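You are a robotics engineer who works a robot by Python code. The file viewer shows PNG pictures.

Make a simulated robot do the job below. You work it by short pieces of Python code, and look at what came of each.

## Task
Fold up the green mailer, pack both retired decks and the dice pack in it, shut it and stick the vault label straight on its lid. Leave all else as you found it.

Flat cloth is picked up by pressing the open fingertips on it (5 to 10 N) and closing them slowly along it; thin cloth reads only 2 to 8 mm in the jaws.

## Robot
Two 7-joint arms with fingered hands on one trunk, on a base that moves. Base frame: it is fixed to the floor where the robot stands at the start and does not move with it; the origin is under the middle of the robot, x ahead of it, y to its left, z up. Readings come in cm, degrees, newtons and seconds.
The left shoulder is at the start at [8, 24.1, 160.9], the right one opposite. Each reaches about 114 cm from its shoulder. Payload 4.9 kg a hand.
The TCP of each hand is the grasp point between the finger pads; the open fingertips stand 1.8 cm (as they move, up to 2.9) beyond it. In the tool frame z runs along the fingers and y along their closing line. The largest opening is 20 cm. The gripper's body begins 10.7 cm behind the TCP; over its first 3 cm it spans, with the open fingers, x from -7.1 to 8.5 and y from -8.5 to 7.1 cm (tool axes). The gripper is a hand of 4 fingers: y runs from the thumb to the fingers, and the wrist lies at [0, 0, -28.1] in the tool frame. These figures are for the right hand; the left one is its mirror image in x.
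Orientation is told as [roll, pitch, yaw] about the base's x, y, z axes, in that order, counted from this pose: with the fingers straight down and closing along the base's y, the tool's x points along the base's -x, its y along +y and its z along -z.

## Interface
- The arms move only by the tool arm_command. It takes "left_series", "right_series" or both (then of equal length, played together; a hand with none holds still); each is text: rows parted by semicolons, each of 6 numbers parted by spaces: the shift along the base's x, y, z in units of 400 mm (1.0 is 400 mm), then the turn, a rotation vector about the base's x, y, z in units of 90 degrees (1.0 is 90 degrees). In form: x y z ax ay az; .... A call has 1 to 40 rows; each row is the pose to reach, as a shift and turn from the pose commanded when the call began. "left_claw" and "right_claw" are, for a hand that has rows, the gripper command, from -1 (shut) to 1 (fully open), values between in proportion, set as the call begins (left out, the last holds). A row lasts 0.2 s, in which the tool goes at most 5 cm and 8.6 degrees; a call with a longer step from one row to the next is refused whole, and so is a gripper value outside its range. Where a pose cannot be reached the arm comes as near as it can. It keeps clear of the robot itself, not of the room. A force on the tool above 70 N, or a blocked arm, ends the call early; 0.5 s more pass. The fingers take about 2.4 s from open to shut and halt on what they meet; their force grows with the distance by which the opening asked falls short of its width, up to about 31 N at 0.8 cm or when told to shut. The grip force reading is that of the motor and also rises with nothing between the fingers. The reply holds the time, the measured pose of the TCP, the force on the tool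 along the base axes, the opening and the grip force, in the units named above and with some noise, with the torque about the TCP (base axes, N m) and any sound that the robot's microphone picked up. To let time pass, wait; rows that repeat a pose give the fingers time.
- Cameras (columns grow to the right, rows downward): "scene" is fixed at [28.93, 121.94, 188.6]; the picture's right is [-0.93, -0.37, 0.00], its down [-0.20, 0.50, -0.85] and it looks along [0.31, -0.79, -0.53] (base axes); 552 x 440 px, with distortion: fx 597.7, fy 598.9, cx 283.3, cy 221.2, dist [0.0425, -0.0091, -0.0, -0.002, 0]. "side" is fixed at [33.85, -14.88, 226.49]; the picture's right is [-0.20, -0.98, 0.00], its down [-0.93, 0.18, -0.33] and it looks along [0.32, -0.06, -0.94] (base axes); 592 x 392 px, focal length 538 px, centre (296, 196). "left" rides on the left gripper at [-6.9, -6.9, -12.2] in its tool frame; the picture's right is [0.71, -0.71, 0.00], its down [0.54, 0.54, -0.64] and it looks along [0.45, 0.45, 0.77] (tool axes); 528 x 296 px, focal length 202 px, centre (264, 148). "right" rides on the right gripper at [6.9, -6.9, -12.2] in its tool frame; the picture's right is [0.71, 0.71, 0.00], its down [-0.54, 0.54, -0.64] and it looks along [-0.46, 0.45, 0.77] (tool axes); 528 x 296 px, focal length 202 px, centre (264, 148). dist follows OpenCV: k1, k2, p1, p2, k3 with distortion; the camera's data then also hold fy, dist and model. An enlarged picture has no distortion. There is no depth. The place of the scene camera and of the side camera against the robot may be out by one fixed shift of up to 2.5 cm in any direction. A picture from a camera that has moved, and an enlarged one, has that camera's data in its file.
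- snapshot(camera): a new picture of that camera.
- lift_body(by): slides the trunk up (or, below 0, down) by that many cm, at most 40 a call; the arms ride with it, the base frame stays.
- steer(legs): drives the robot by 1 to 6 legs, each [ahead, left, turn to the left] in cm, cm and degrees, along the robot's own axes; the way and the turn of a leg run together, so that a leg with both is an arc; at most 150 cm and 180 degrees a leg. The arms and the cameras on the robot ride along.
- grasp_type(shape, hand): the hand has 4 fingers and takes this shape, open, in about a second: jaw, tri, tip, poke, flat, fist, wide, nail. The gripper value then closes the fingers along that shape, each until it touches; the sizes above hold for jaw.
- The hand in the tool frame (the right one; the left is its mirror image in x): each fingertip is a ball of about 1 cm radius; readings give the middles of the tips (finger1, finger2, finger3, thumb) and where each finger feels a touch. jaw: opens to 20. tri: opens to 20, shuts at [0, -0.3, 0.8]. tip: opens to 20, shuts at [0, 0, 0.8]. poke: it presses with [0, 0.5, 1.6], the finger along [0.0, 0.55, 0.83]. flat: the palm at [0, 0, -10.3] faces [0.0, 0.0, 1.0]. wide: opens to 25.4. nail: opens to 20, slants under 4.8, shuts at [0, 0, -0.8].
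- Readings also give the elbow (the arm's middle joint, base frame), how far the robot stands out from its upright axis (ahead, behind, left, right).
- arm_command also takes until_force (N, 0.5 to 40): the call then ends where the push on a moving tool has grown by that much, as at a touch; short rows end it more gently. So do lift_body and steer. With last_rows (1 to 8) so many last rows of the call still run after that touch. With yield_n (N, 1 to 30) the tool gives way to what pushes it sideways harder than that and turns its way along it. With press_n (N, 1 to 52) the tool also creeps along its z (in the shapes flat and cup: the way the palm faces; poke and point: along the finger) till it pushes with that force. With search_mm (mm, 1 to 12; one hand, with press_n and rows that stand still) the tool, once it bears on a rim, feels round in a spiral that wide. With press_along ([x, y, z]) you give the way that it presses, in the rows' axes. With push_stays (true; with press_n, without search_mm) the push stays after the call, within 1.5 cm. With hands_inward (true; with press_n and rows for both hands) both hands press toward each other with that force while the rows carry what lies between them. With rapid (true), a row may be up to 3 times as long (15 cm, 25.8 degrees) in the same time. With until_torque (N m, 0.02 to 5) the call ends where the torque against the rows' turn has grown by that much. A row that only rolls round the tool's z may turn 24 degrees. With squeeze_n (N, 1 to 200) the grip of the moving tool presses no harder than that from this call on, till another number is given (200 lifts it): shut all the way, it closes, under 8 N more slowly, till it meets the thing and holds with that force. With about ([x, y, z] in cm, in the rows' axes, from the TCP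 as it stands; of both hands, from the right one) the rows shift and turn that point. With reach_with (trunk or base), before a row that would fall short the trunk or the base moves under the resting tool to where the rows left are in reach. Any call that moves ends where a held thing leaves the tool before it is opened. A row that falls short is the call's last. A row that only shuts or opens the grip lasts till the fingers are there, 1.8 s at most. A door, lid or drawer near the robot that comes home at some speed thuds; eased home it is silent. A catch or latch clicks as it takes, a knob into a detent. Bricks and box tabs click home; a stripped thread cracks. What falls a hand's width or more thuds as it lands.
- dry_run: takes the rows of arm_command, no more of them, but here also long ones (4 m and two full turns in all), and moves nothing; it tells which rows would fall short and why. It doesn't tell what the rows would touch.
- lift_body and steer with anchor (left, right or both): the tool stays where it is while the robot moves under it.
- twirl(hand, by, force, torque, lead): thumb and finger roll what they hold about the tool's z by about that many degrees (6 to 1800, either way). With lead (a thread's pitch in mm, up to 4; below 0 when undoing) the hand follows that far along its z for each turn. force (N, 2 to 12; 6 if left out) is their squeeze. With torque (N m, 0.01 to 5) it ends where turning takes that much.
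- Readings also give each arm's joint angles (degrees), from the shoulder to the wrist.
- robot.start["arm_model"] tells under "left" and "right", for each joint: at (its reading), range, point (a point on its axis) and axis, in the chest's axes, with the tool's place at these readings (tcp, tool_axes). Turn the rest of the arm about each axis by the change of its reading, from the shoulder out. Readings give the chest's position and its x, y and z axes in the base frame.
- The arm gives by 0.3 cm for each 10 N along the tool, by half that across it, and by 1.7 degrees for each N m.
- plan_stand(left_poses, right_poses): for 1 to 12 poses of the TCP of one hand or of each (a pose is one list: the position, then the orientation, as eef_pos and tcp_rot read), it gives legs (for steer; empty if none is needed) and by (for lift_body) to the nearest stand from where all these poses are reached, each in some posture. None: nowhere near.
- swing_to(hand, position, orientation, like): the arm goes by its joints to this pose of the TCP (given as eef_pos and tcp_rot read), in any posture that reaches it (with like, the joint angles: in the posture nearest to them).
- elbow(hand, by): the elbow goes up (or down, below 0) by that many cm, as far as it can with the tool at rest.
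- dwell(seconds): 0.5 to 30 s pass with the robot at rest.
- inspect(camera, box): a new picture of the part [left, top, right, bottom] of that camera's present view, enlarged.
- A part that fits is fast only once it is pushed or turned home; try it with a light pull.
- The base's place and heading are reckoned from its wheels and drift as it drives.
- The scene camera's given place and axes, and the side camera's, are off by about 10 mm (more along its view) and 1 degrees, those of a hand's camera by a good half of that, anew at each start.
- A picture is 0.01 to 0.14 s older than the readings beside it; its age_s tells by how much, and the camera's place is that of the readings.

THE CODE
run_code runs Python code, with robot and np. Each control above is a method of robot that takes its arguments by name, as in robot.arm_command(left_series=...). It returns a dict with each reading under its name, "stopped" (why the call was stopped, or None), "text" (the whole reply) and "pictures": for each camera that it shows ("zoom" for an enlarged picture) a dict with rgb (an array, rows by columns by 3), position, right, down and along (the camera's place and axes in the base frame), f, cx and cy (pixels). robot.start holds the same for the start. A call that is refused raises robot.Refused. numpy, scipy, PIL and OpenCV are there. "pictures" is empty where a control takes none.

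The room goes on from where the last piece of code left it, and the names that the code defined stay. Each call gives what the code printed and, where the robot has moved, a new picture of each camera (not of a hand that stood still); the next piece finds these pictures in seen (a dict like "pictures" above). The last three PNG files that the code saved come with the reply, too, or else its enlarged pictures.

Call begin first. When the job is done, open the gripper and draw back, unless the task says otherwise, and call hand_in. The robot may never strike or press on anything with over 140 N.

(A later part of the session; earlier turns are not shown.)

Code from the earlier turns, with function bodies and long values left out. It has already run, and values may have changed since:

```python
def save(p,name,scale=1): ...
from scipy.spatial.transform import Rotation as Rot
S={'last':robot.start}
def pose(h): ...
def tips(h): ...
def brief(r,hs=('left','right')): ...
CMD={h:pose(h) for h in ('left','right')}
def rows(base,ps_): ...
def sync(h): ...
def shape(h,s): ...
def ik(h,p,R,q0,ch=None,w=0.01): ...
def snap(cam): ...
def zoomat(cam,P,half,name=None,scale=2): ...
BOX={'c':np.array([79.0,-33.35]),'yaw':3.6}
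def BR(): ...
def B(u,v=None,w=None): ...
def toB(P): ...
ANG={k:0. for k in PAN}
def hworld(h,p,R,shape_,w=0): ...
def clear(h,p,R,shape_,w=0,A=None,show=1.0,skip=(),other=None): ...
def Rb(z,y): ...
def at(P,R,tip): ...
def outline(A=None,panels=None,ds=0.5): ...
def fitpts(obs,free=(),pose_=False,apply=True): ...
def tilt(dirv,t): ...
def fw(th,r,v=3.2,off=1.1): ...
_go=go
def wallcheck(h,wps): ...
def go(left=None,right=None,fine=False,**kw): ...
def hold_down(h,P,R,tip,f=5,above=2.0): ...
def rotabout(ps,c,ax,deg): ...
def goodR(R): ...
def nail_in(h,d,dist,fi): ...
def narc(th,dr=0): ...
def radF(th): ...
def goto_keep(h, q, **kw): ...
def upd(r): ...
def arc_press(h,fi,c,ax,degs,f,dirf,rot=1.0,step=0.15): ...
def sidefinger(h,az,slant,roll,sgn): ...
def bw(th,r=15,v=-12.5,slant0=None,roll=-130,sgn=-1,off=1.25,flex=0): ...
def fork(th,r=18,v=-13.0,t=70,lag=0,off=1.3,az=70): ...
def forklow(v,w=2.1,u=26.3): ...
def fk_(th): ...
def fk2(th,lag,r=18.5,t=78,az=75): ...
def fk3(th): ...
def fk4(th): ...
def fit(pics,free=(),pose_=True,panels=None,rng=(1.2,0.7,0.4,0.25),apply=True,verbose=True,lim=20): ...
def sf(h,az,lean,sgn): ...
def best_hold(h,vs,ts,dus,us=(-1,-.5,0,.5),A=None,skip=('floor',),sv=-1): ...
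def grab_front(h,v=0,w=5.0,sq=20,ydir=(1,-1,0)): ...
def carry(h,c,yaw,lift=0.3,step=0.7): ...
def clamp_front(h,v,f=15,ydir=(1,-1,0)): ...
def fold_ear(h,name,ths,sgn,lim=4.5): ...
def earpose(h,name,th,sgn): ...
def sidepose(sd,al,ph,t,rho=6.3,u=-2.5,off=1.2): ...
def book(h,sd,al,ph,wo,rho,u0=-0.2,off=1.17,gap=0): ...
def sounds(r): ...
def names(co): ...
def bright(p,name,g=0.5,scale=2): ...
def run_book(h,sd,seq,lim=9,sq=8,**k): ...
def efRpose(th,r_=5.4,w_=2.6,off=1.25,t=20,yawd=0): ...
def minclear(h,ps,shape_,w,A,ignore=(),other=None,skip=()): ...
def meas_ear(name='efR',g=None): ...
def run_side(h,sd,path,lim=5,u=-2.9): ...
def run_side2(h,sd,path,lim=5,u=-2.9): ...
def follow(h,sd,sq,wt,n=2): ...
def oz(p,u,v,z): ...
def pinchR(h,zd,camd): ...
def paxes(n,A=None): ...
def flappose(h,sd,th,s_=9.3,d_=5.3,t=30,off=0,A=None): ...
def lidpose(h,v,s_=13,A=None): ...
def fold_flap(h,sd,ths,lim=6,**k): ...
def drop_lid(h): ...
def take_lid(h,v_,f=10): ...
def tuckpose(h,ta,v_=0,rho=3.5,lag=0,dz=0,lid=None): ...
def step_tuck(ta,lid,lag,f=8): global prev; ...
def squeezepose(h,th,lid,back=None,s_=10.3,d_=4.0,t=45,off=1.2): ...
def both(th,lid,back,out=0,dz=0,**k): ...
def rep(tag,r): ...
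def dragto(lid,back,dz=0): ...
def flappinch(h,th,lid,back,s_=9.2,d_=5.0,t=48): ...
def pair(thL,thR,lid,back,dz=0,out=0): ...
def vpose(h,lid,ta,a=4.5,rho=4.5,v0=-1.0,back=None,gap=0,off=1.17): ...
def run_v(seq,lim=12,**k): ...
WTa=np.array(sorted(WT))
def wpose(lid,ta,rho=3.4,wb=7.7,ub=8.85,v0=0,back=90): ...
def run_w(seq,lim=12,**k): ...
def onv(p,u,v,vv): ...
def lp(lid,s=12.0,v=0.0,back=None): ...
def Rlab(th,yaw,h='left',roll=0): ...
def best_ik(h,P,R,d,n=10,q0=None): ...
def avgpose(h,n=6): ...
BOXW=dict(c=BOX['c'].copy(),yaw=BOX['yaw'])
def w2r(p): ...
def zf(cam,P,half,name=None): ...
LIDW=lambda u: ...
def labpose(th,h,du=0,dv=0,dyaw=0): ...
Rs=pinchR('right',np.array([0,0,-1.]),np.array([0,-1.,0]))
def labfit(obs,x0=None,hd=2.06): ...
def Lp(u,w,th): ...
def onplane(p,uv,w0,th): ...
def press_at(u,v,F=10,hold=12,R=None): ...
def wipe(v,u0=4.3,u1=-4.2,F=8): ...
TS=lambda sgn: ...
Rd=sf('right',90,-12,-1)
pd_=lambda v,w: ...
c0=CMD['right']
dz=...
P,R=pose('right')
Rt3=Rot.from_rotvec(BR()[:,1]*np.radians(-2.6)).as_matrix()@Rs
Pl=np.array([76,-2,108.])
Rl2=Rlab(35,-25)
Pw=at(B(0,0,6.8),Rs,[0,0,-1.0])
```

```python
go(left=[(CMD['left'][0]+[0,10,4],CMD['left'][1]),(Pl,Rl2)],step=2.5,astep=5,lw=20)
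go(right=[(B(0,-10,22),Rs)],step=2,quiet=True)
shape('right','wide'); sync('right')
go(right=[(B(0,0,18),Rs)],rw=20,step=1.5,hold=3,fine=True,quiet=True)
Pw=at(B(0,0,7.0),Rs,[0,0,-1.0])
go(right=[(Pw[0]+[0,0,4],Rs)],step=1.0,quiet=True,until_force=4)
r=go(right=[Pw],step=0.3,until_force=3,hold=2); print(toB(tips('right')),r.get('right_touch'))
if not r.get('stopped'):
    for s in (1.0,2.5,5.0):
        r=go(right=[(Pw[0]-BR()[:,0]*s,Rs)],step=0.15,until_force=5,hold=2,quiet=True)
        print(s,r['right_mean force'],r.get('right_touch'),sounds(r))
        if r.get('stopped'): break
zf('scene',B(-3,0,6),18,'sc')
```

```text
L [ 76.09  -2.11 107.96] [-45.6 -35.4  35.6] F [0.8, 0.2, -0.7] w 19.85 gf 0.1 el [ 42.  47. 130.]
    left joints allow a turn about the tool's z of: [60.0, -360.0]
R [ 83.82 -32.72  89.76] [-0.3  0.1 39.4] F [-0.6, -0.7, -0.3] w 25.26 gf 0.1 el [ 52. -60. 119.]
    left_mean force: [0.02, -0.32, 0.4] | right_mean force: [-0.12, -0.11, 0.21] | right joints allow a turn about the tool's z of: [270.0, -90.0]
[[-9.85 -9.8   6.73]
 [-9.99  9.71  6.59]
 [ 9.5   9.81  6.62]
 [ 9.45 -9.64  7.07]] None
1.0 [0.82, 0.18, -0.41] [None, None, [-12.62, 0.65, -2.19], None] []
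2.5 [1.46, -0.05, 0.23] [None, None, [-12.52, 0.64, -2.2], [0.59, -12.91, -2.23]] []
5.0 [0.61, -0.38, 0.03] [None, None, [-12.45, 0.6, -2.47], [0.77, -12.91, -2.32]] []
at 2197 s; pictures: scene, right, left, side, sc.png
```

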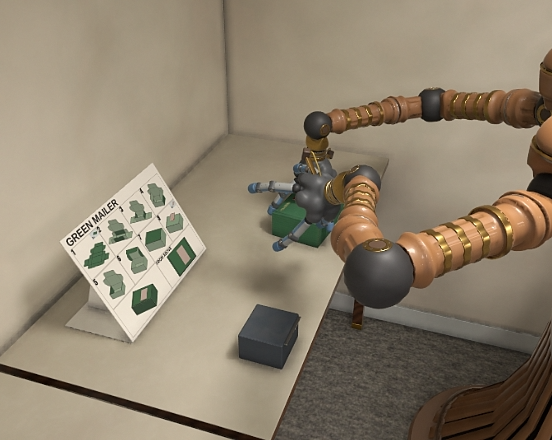

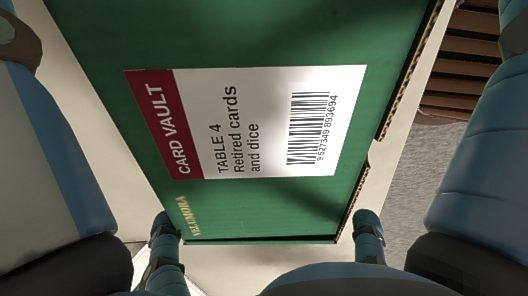

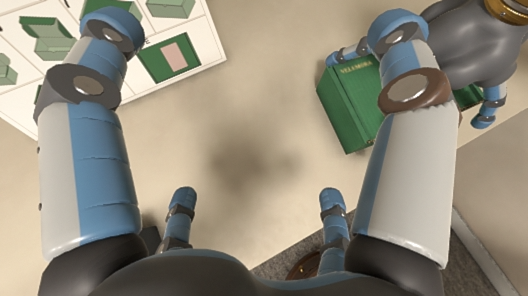

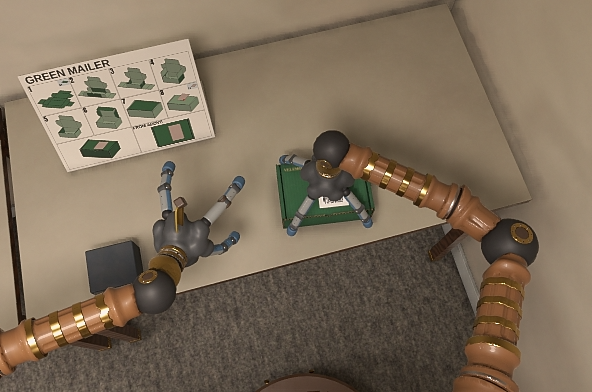

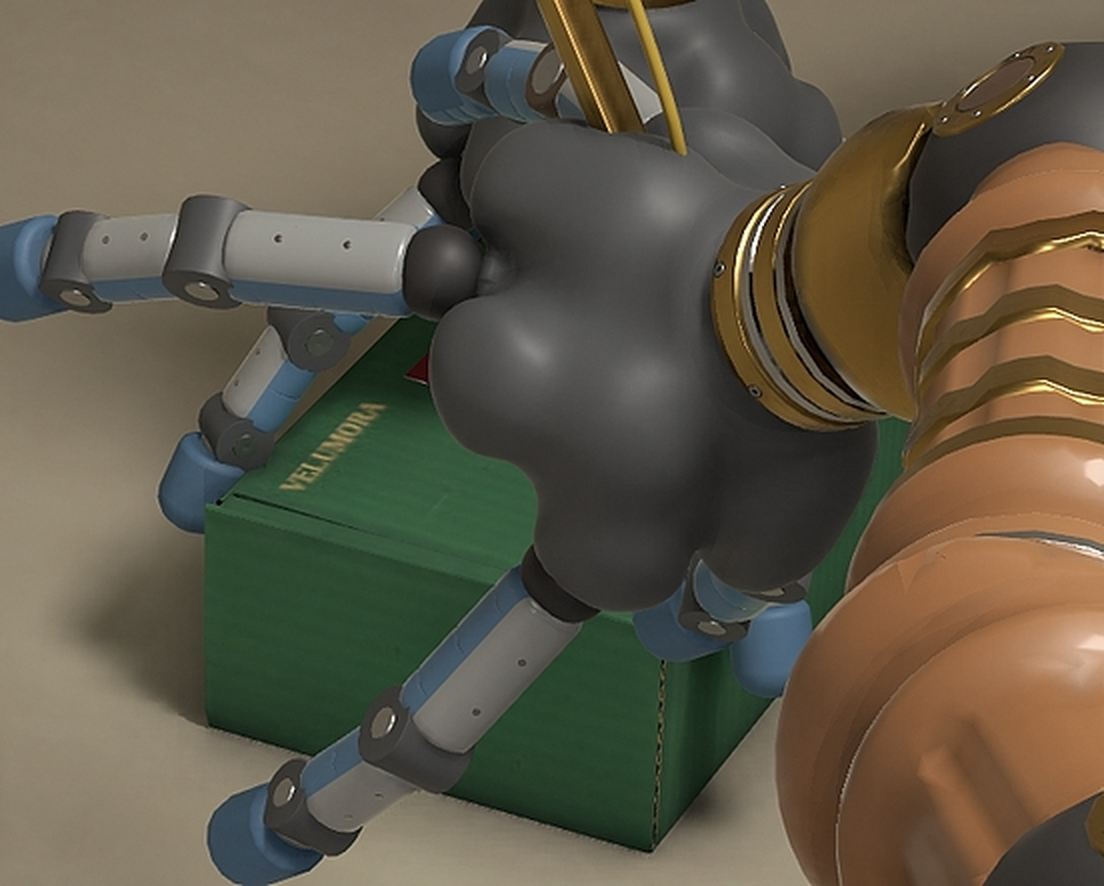

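```python
sync('right'); P,R=pose('right')
go(right=[(P+BR()[:,0]*0.7,R)],step=0.15,quiet=True)
go(right=[(P+BR()[:,0]*0.7+[0,0,5],R)],step=0.5,quiet=True,until_force=4)
go(right=[(P+[0,0,16],R),(np.array([70,-42,114.]),R)],step=2)
shape('right','jaw'); sync('right')
go(right=[(None,None)],left=[(None,None)],rw=20,lw=20,hold=4,squeeze_n=200,quiet=True)
r=upd(robot.lift_body(by=8)); r=upd(robot.steer(legs=[[-17,5,0]])); sync('left'); sync('right'); brief(r,('left','right')); print(r['robot x, y, heading'])
r=upd(robot.dwell(seconds=15)); print(sounds(r))
BOX['c']=BOXW['c']+[-4.3,0.4]; BOX['yaw']=BOXW['yaw']; ANG.update(lid=92.5)
ps=zoomat('side',B(0,0,8),16,'s'); fit([ps],panels=['front','back','sideL','sideR','spL','spR','floor'],rng=(2,1.2,0.7,0.4,0.25))
zoomat('scene',B(0,0,5),17,'sc')
a=np.hstack([robot.start['pictures']['side']['rgb'],snap('side')['rgb']]); b=np.hstack([robot.start['pictures']['scene']['rgb'],snap('scene')['rgb']])
b=np.pad(b,((0,0),(0,a.shape[1]-b.shape[1]),(0,0))); save(np.vstack([a,b]),'cmp.png')
```

```text
R [ 69.96 -41.97 114.16] [-0.2 -0.1 39.2] F [-0.9, -0.1, 0.9] w 25.38 gf 0.0 el [ 43. -73. 136.]
    right joints allow a turn about the tool's z of: [250.0, -90.0]
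L [ 59.25   3.16 116.01] [-45.7 -35.3  35.7] F [-0.6, 0.2, 0.4] w 19.85 gf 0.0 el [ 25.  52. 138.]
R [ 53.13 -36.89 122.24] [-0.3 -0.1 39.2] F [0.2, 0.2, 0.0] w 19.99 gf 0.1 el [ 26. -68. 144.]
[-9.35, -8.68, 0.3]
[]
fit c [ 79.74 -31.71] yaw -4.33 {} n 320 med 0.082 {'spR': 31, 'spL': 31, 'sideR': 42, 'floor': 44, 'back': 61, 'front': 70, 'sideL': 41}
at 2224 s; pictures: scene, right, left, side, s.png, sc.png, cmp.png
```

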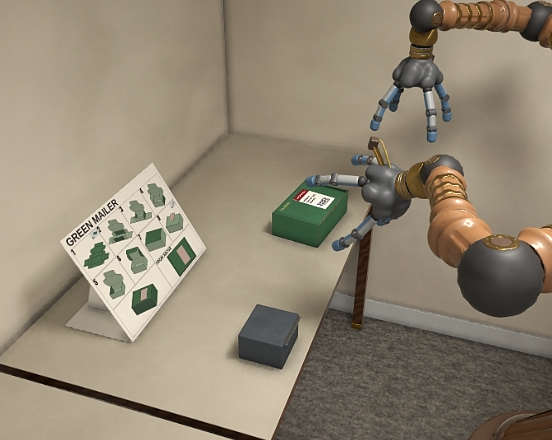

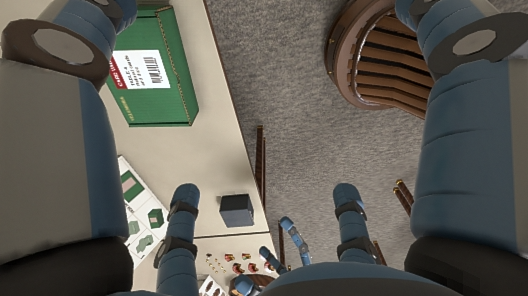

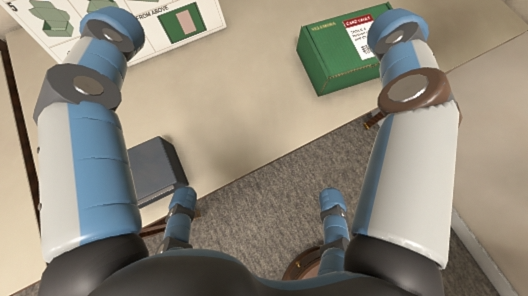

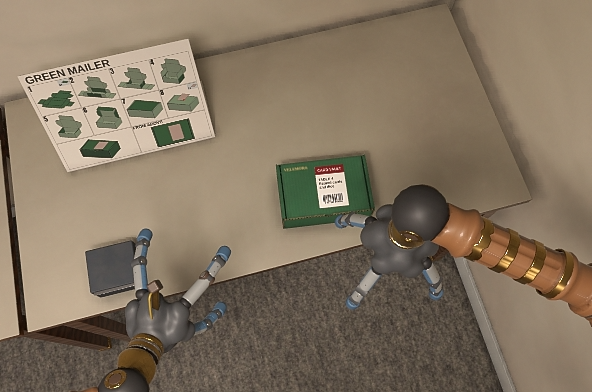

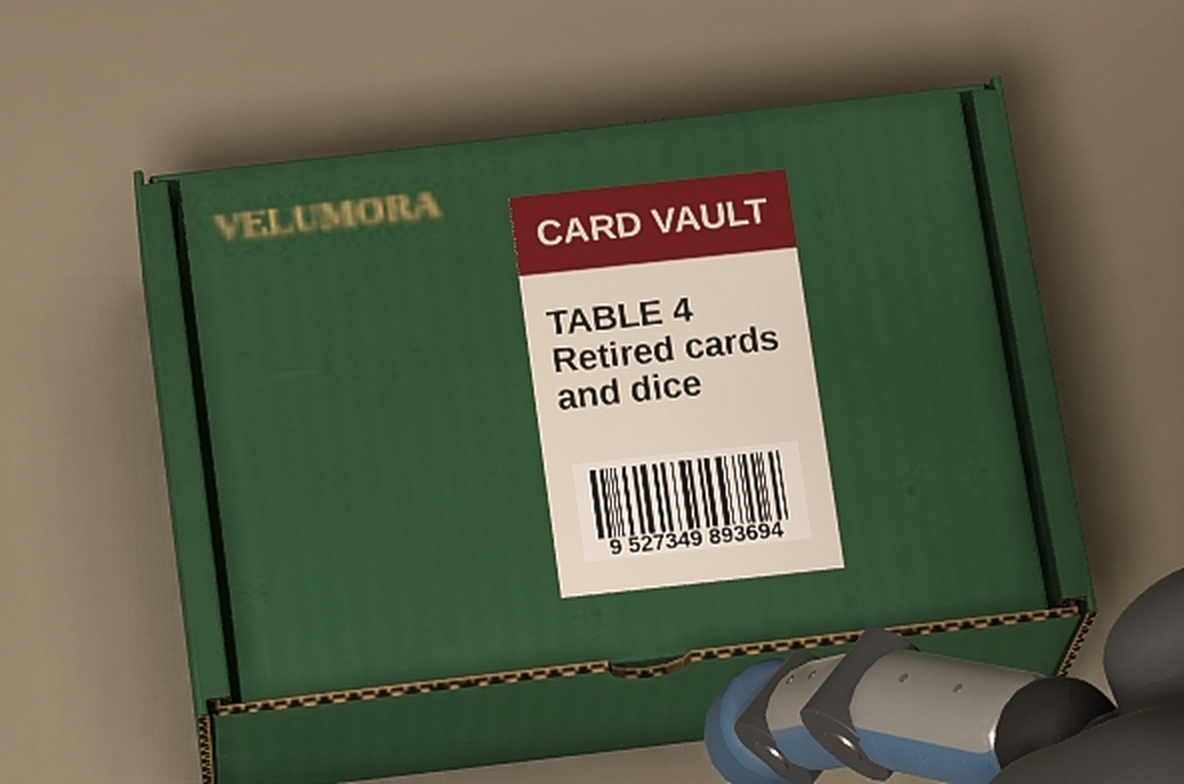

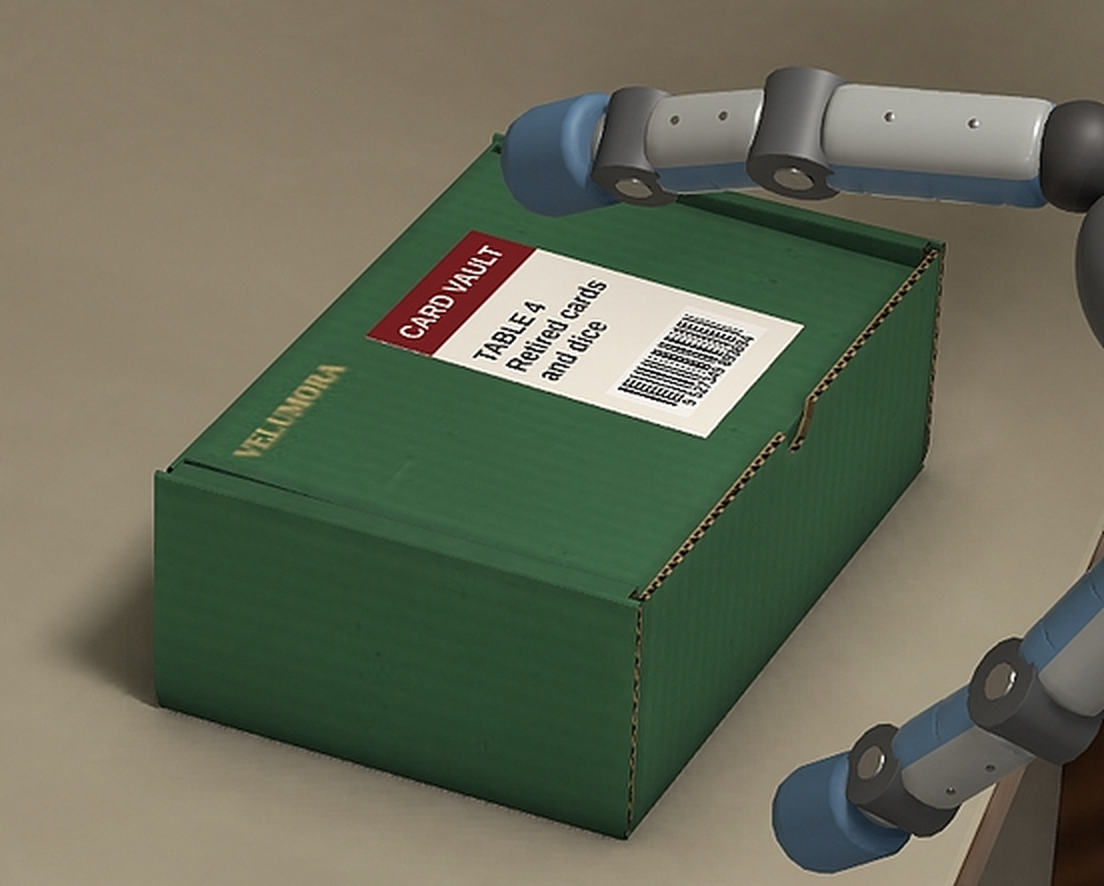

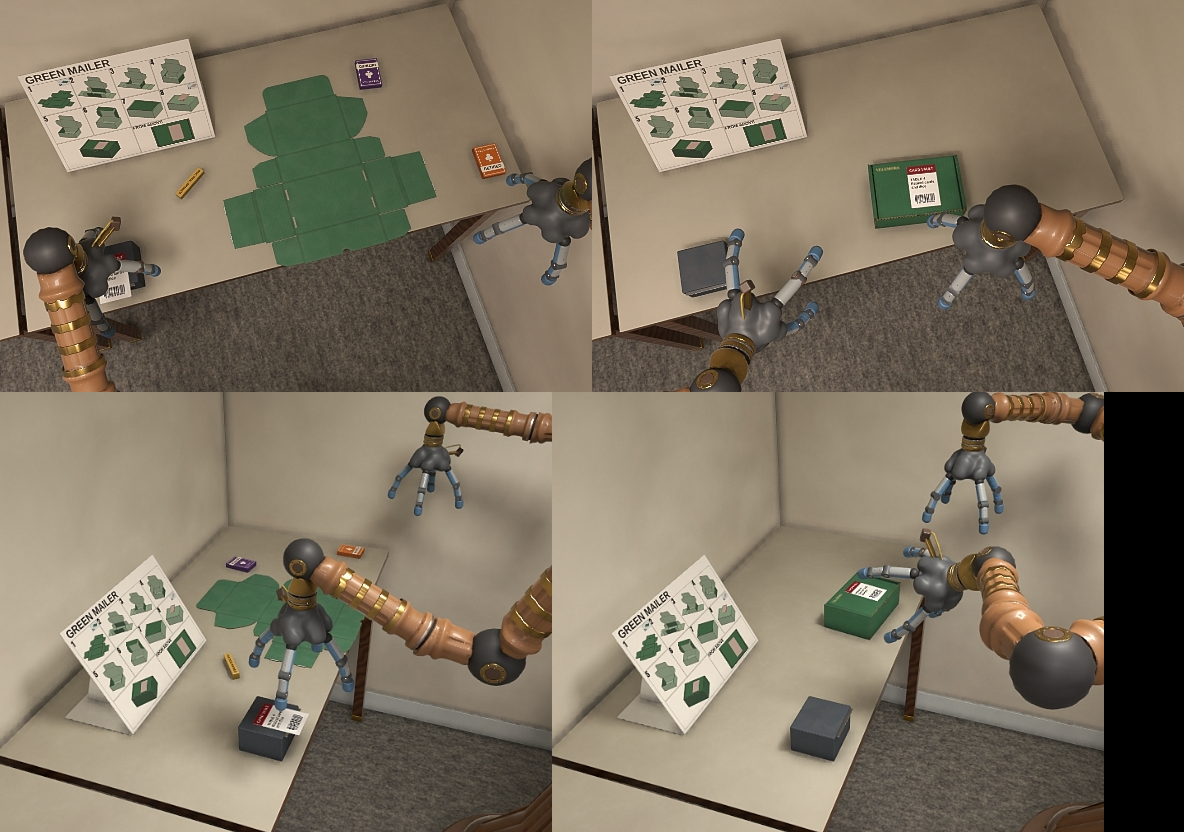

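Request:
hand_in()

```text
Handed in.
```

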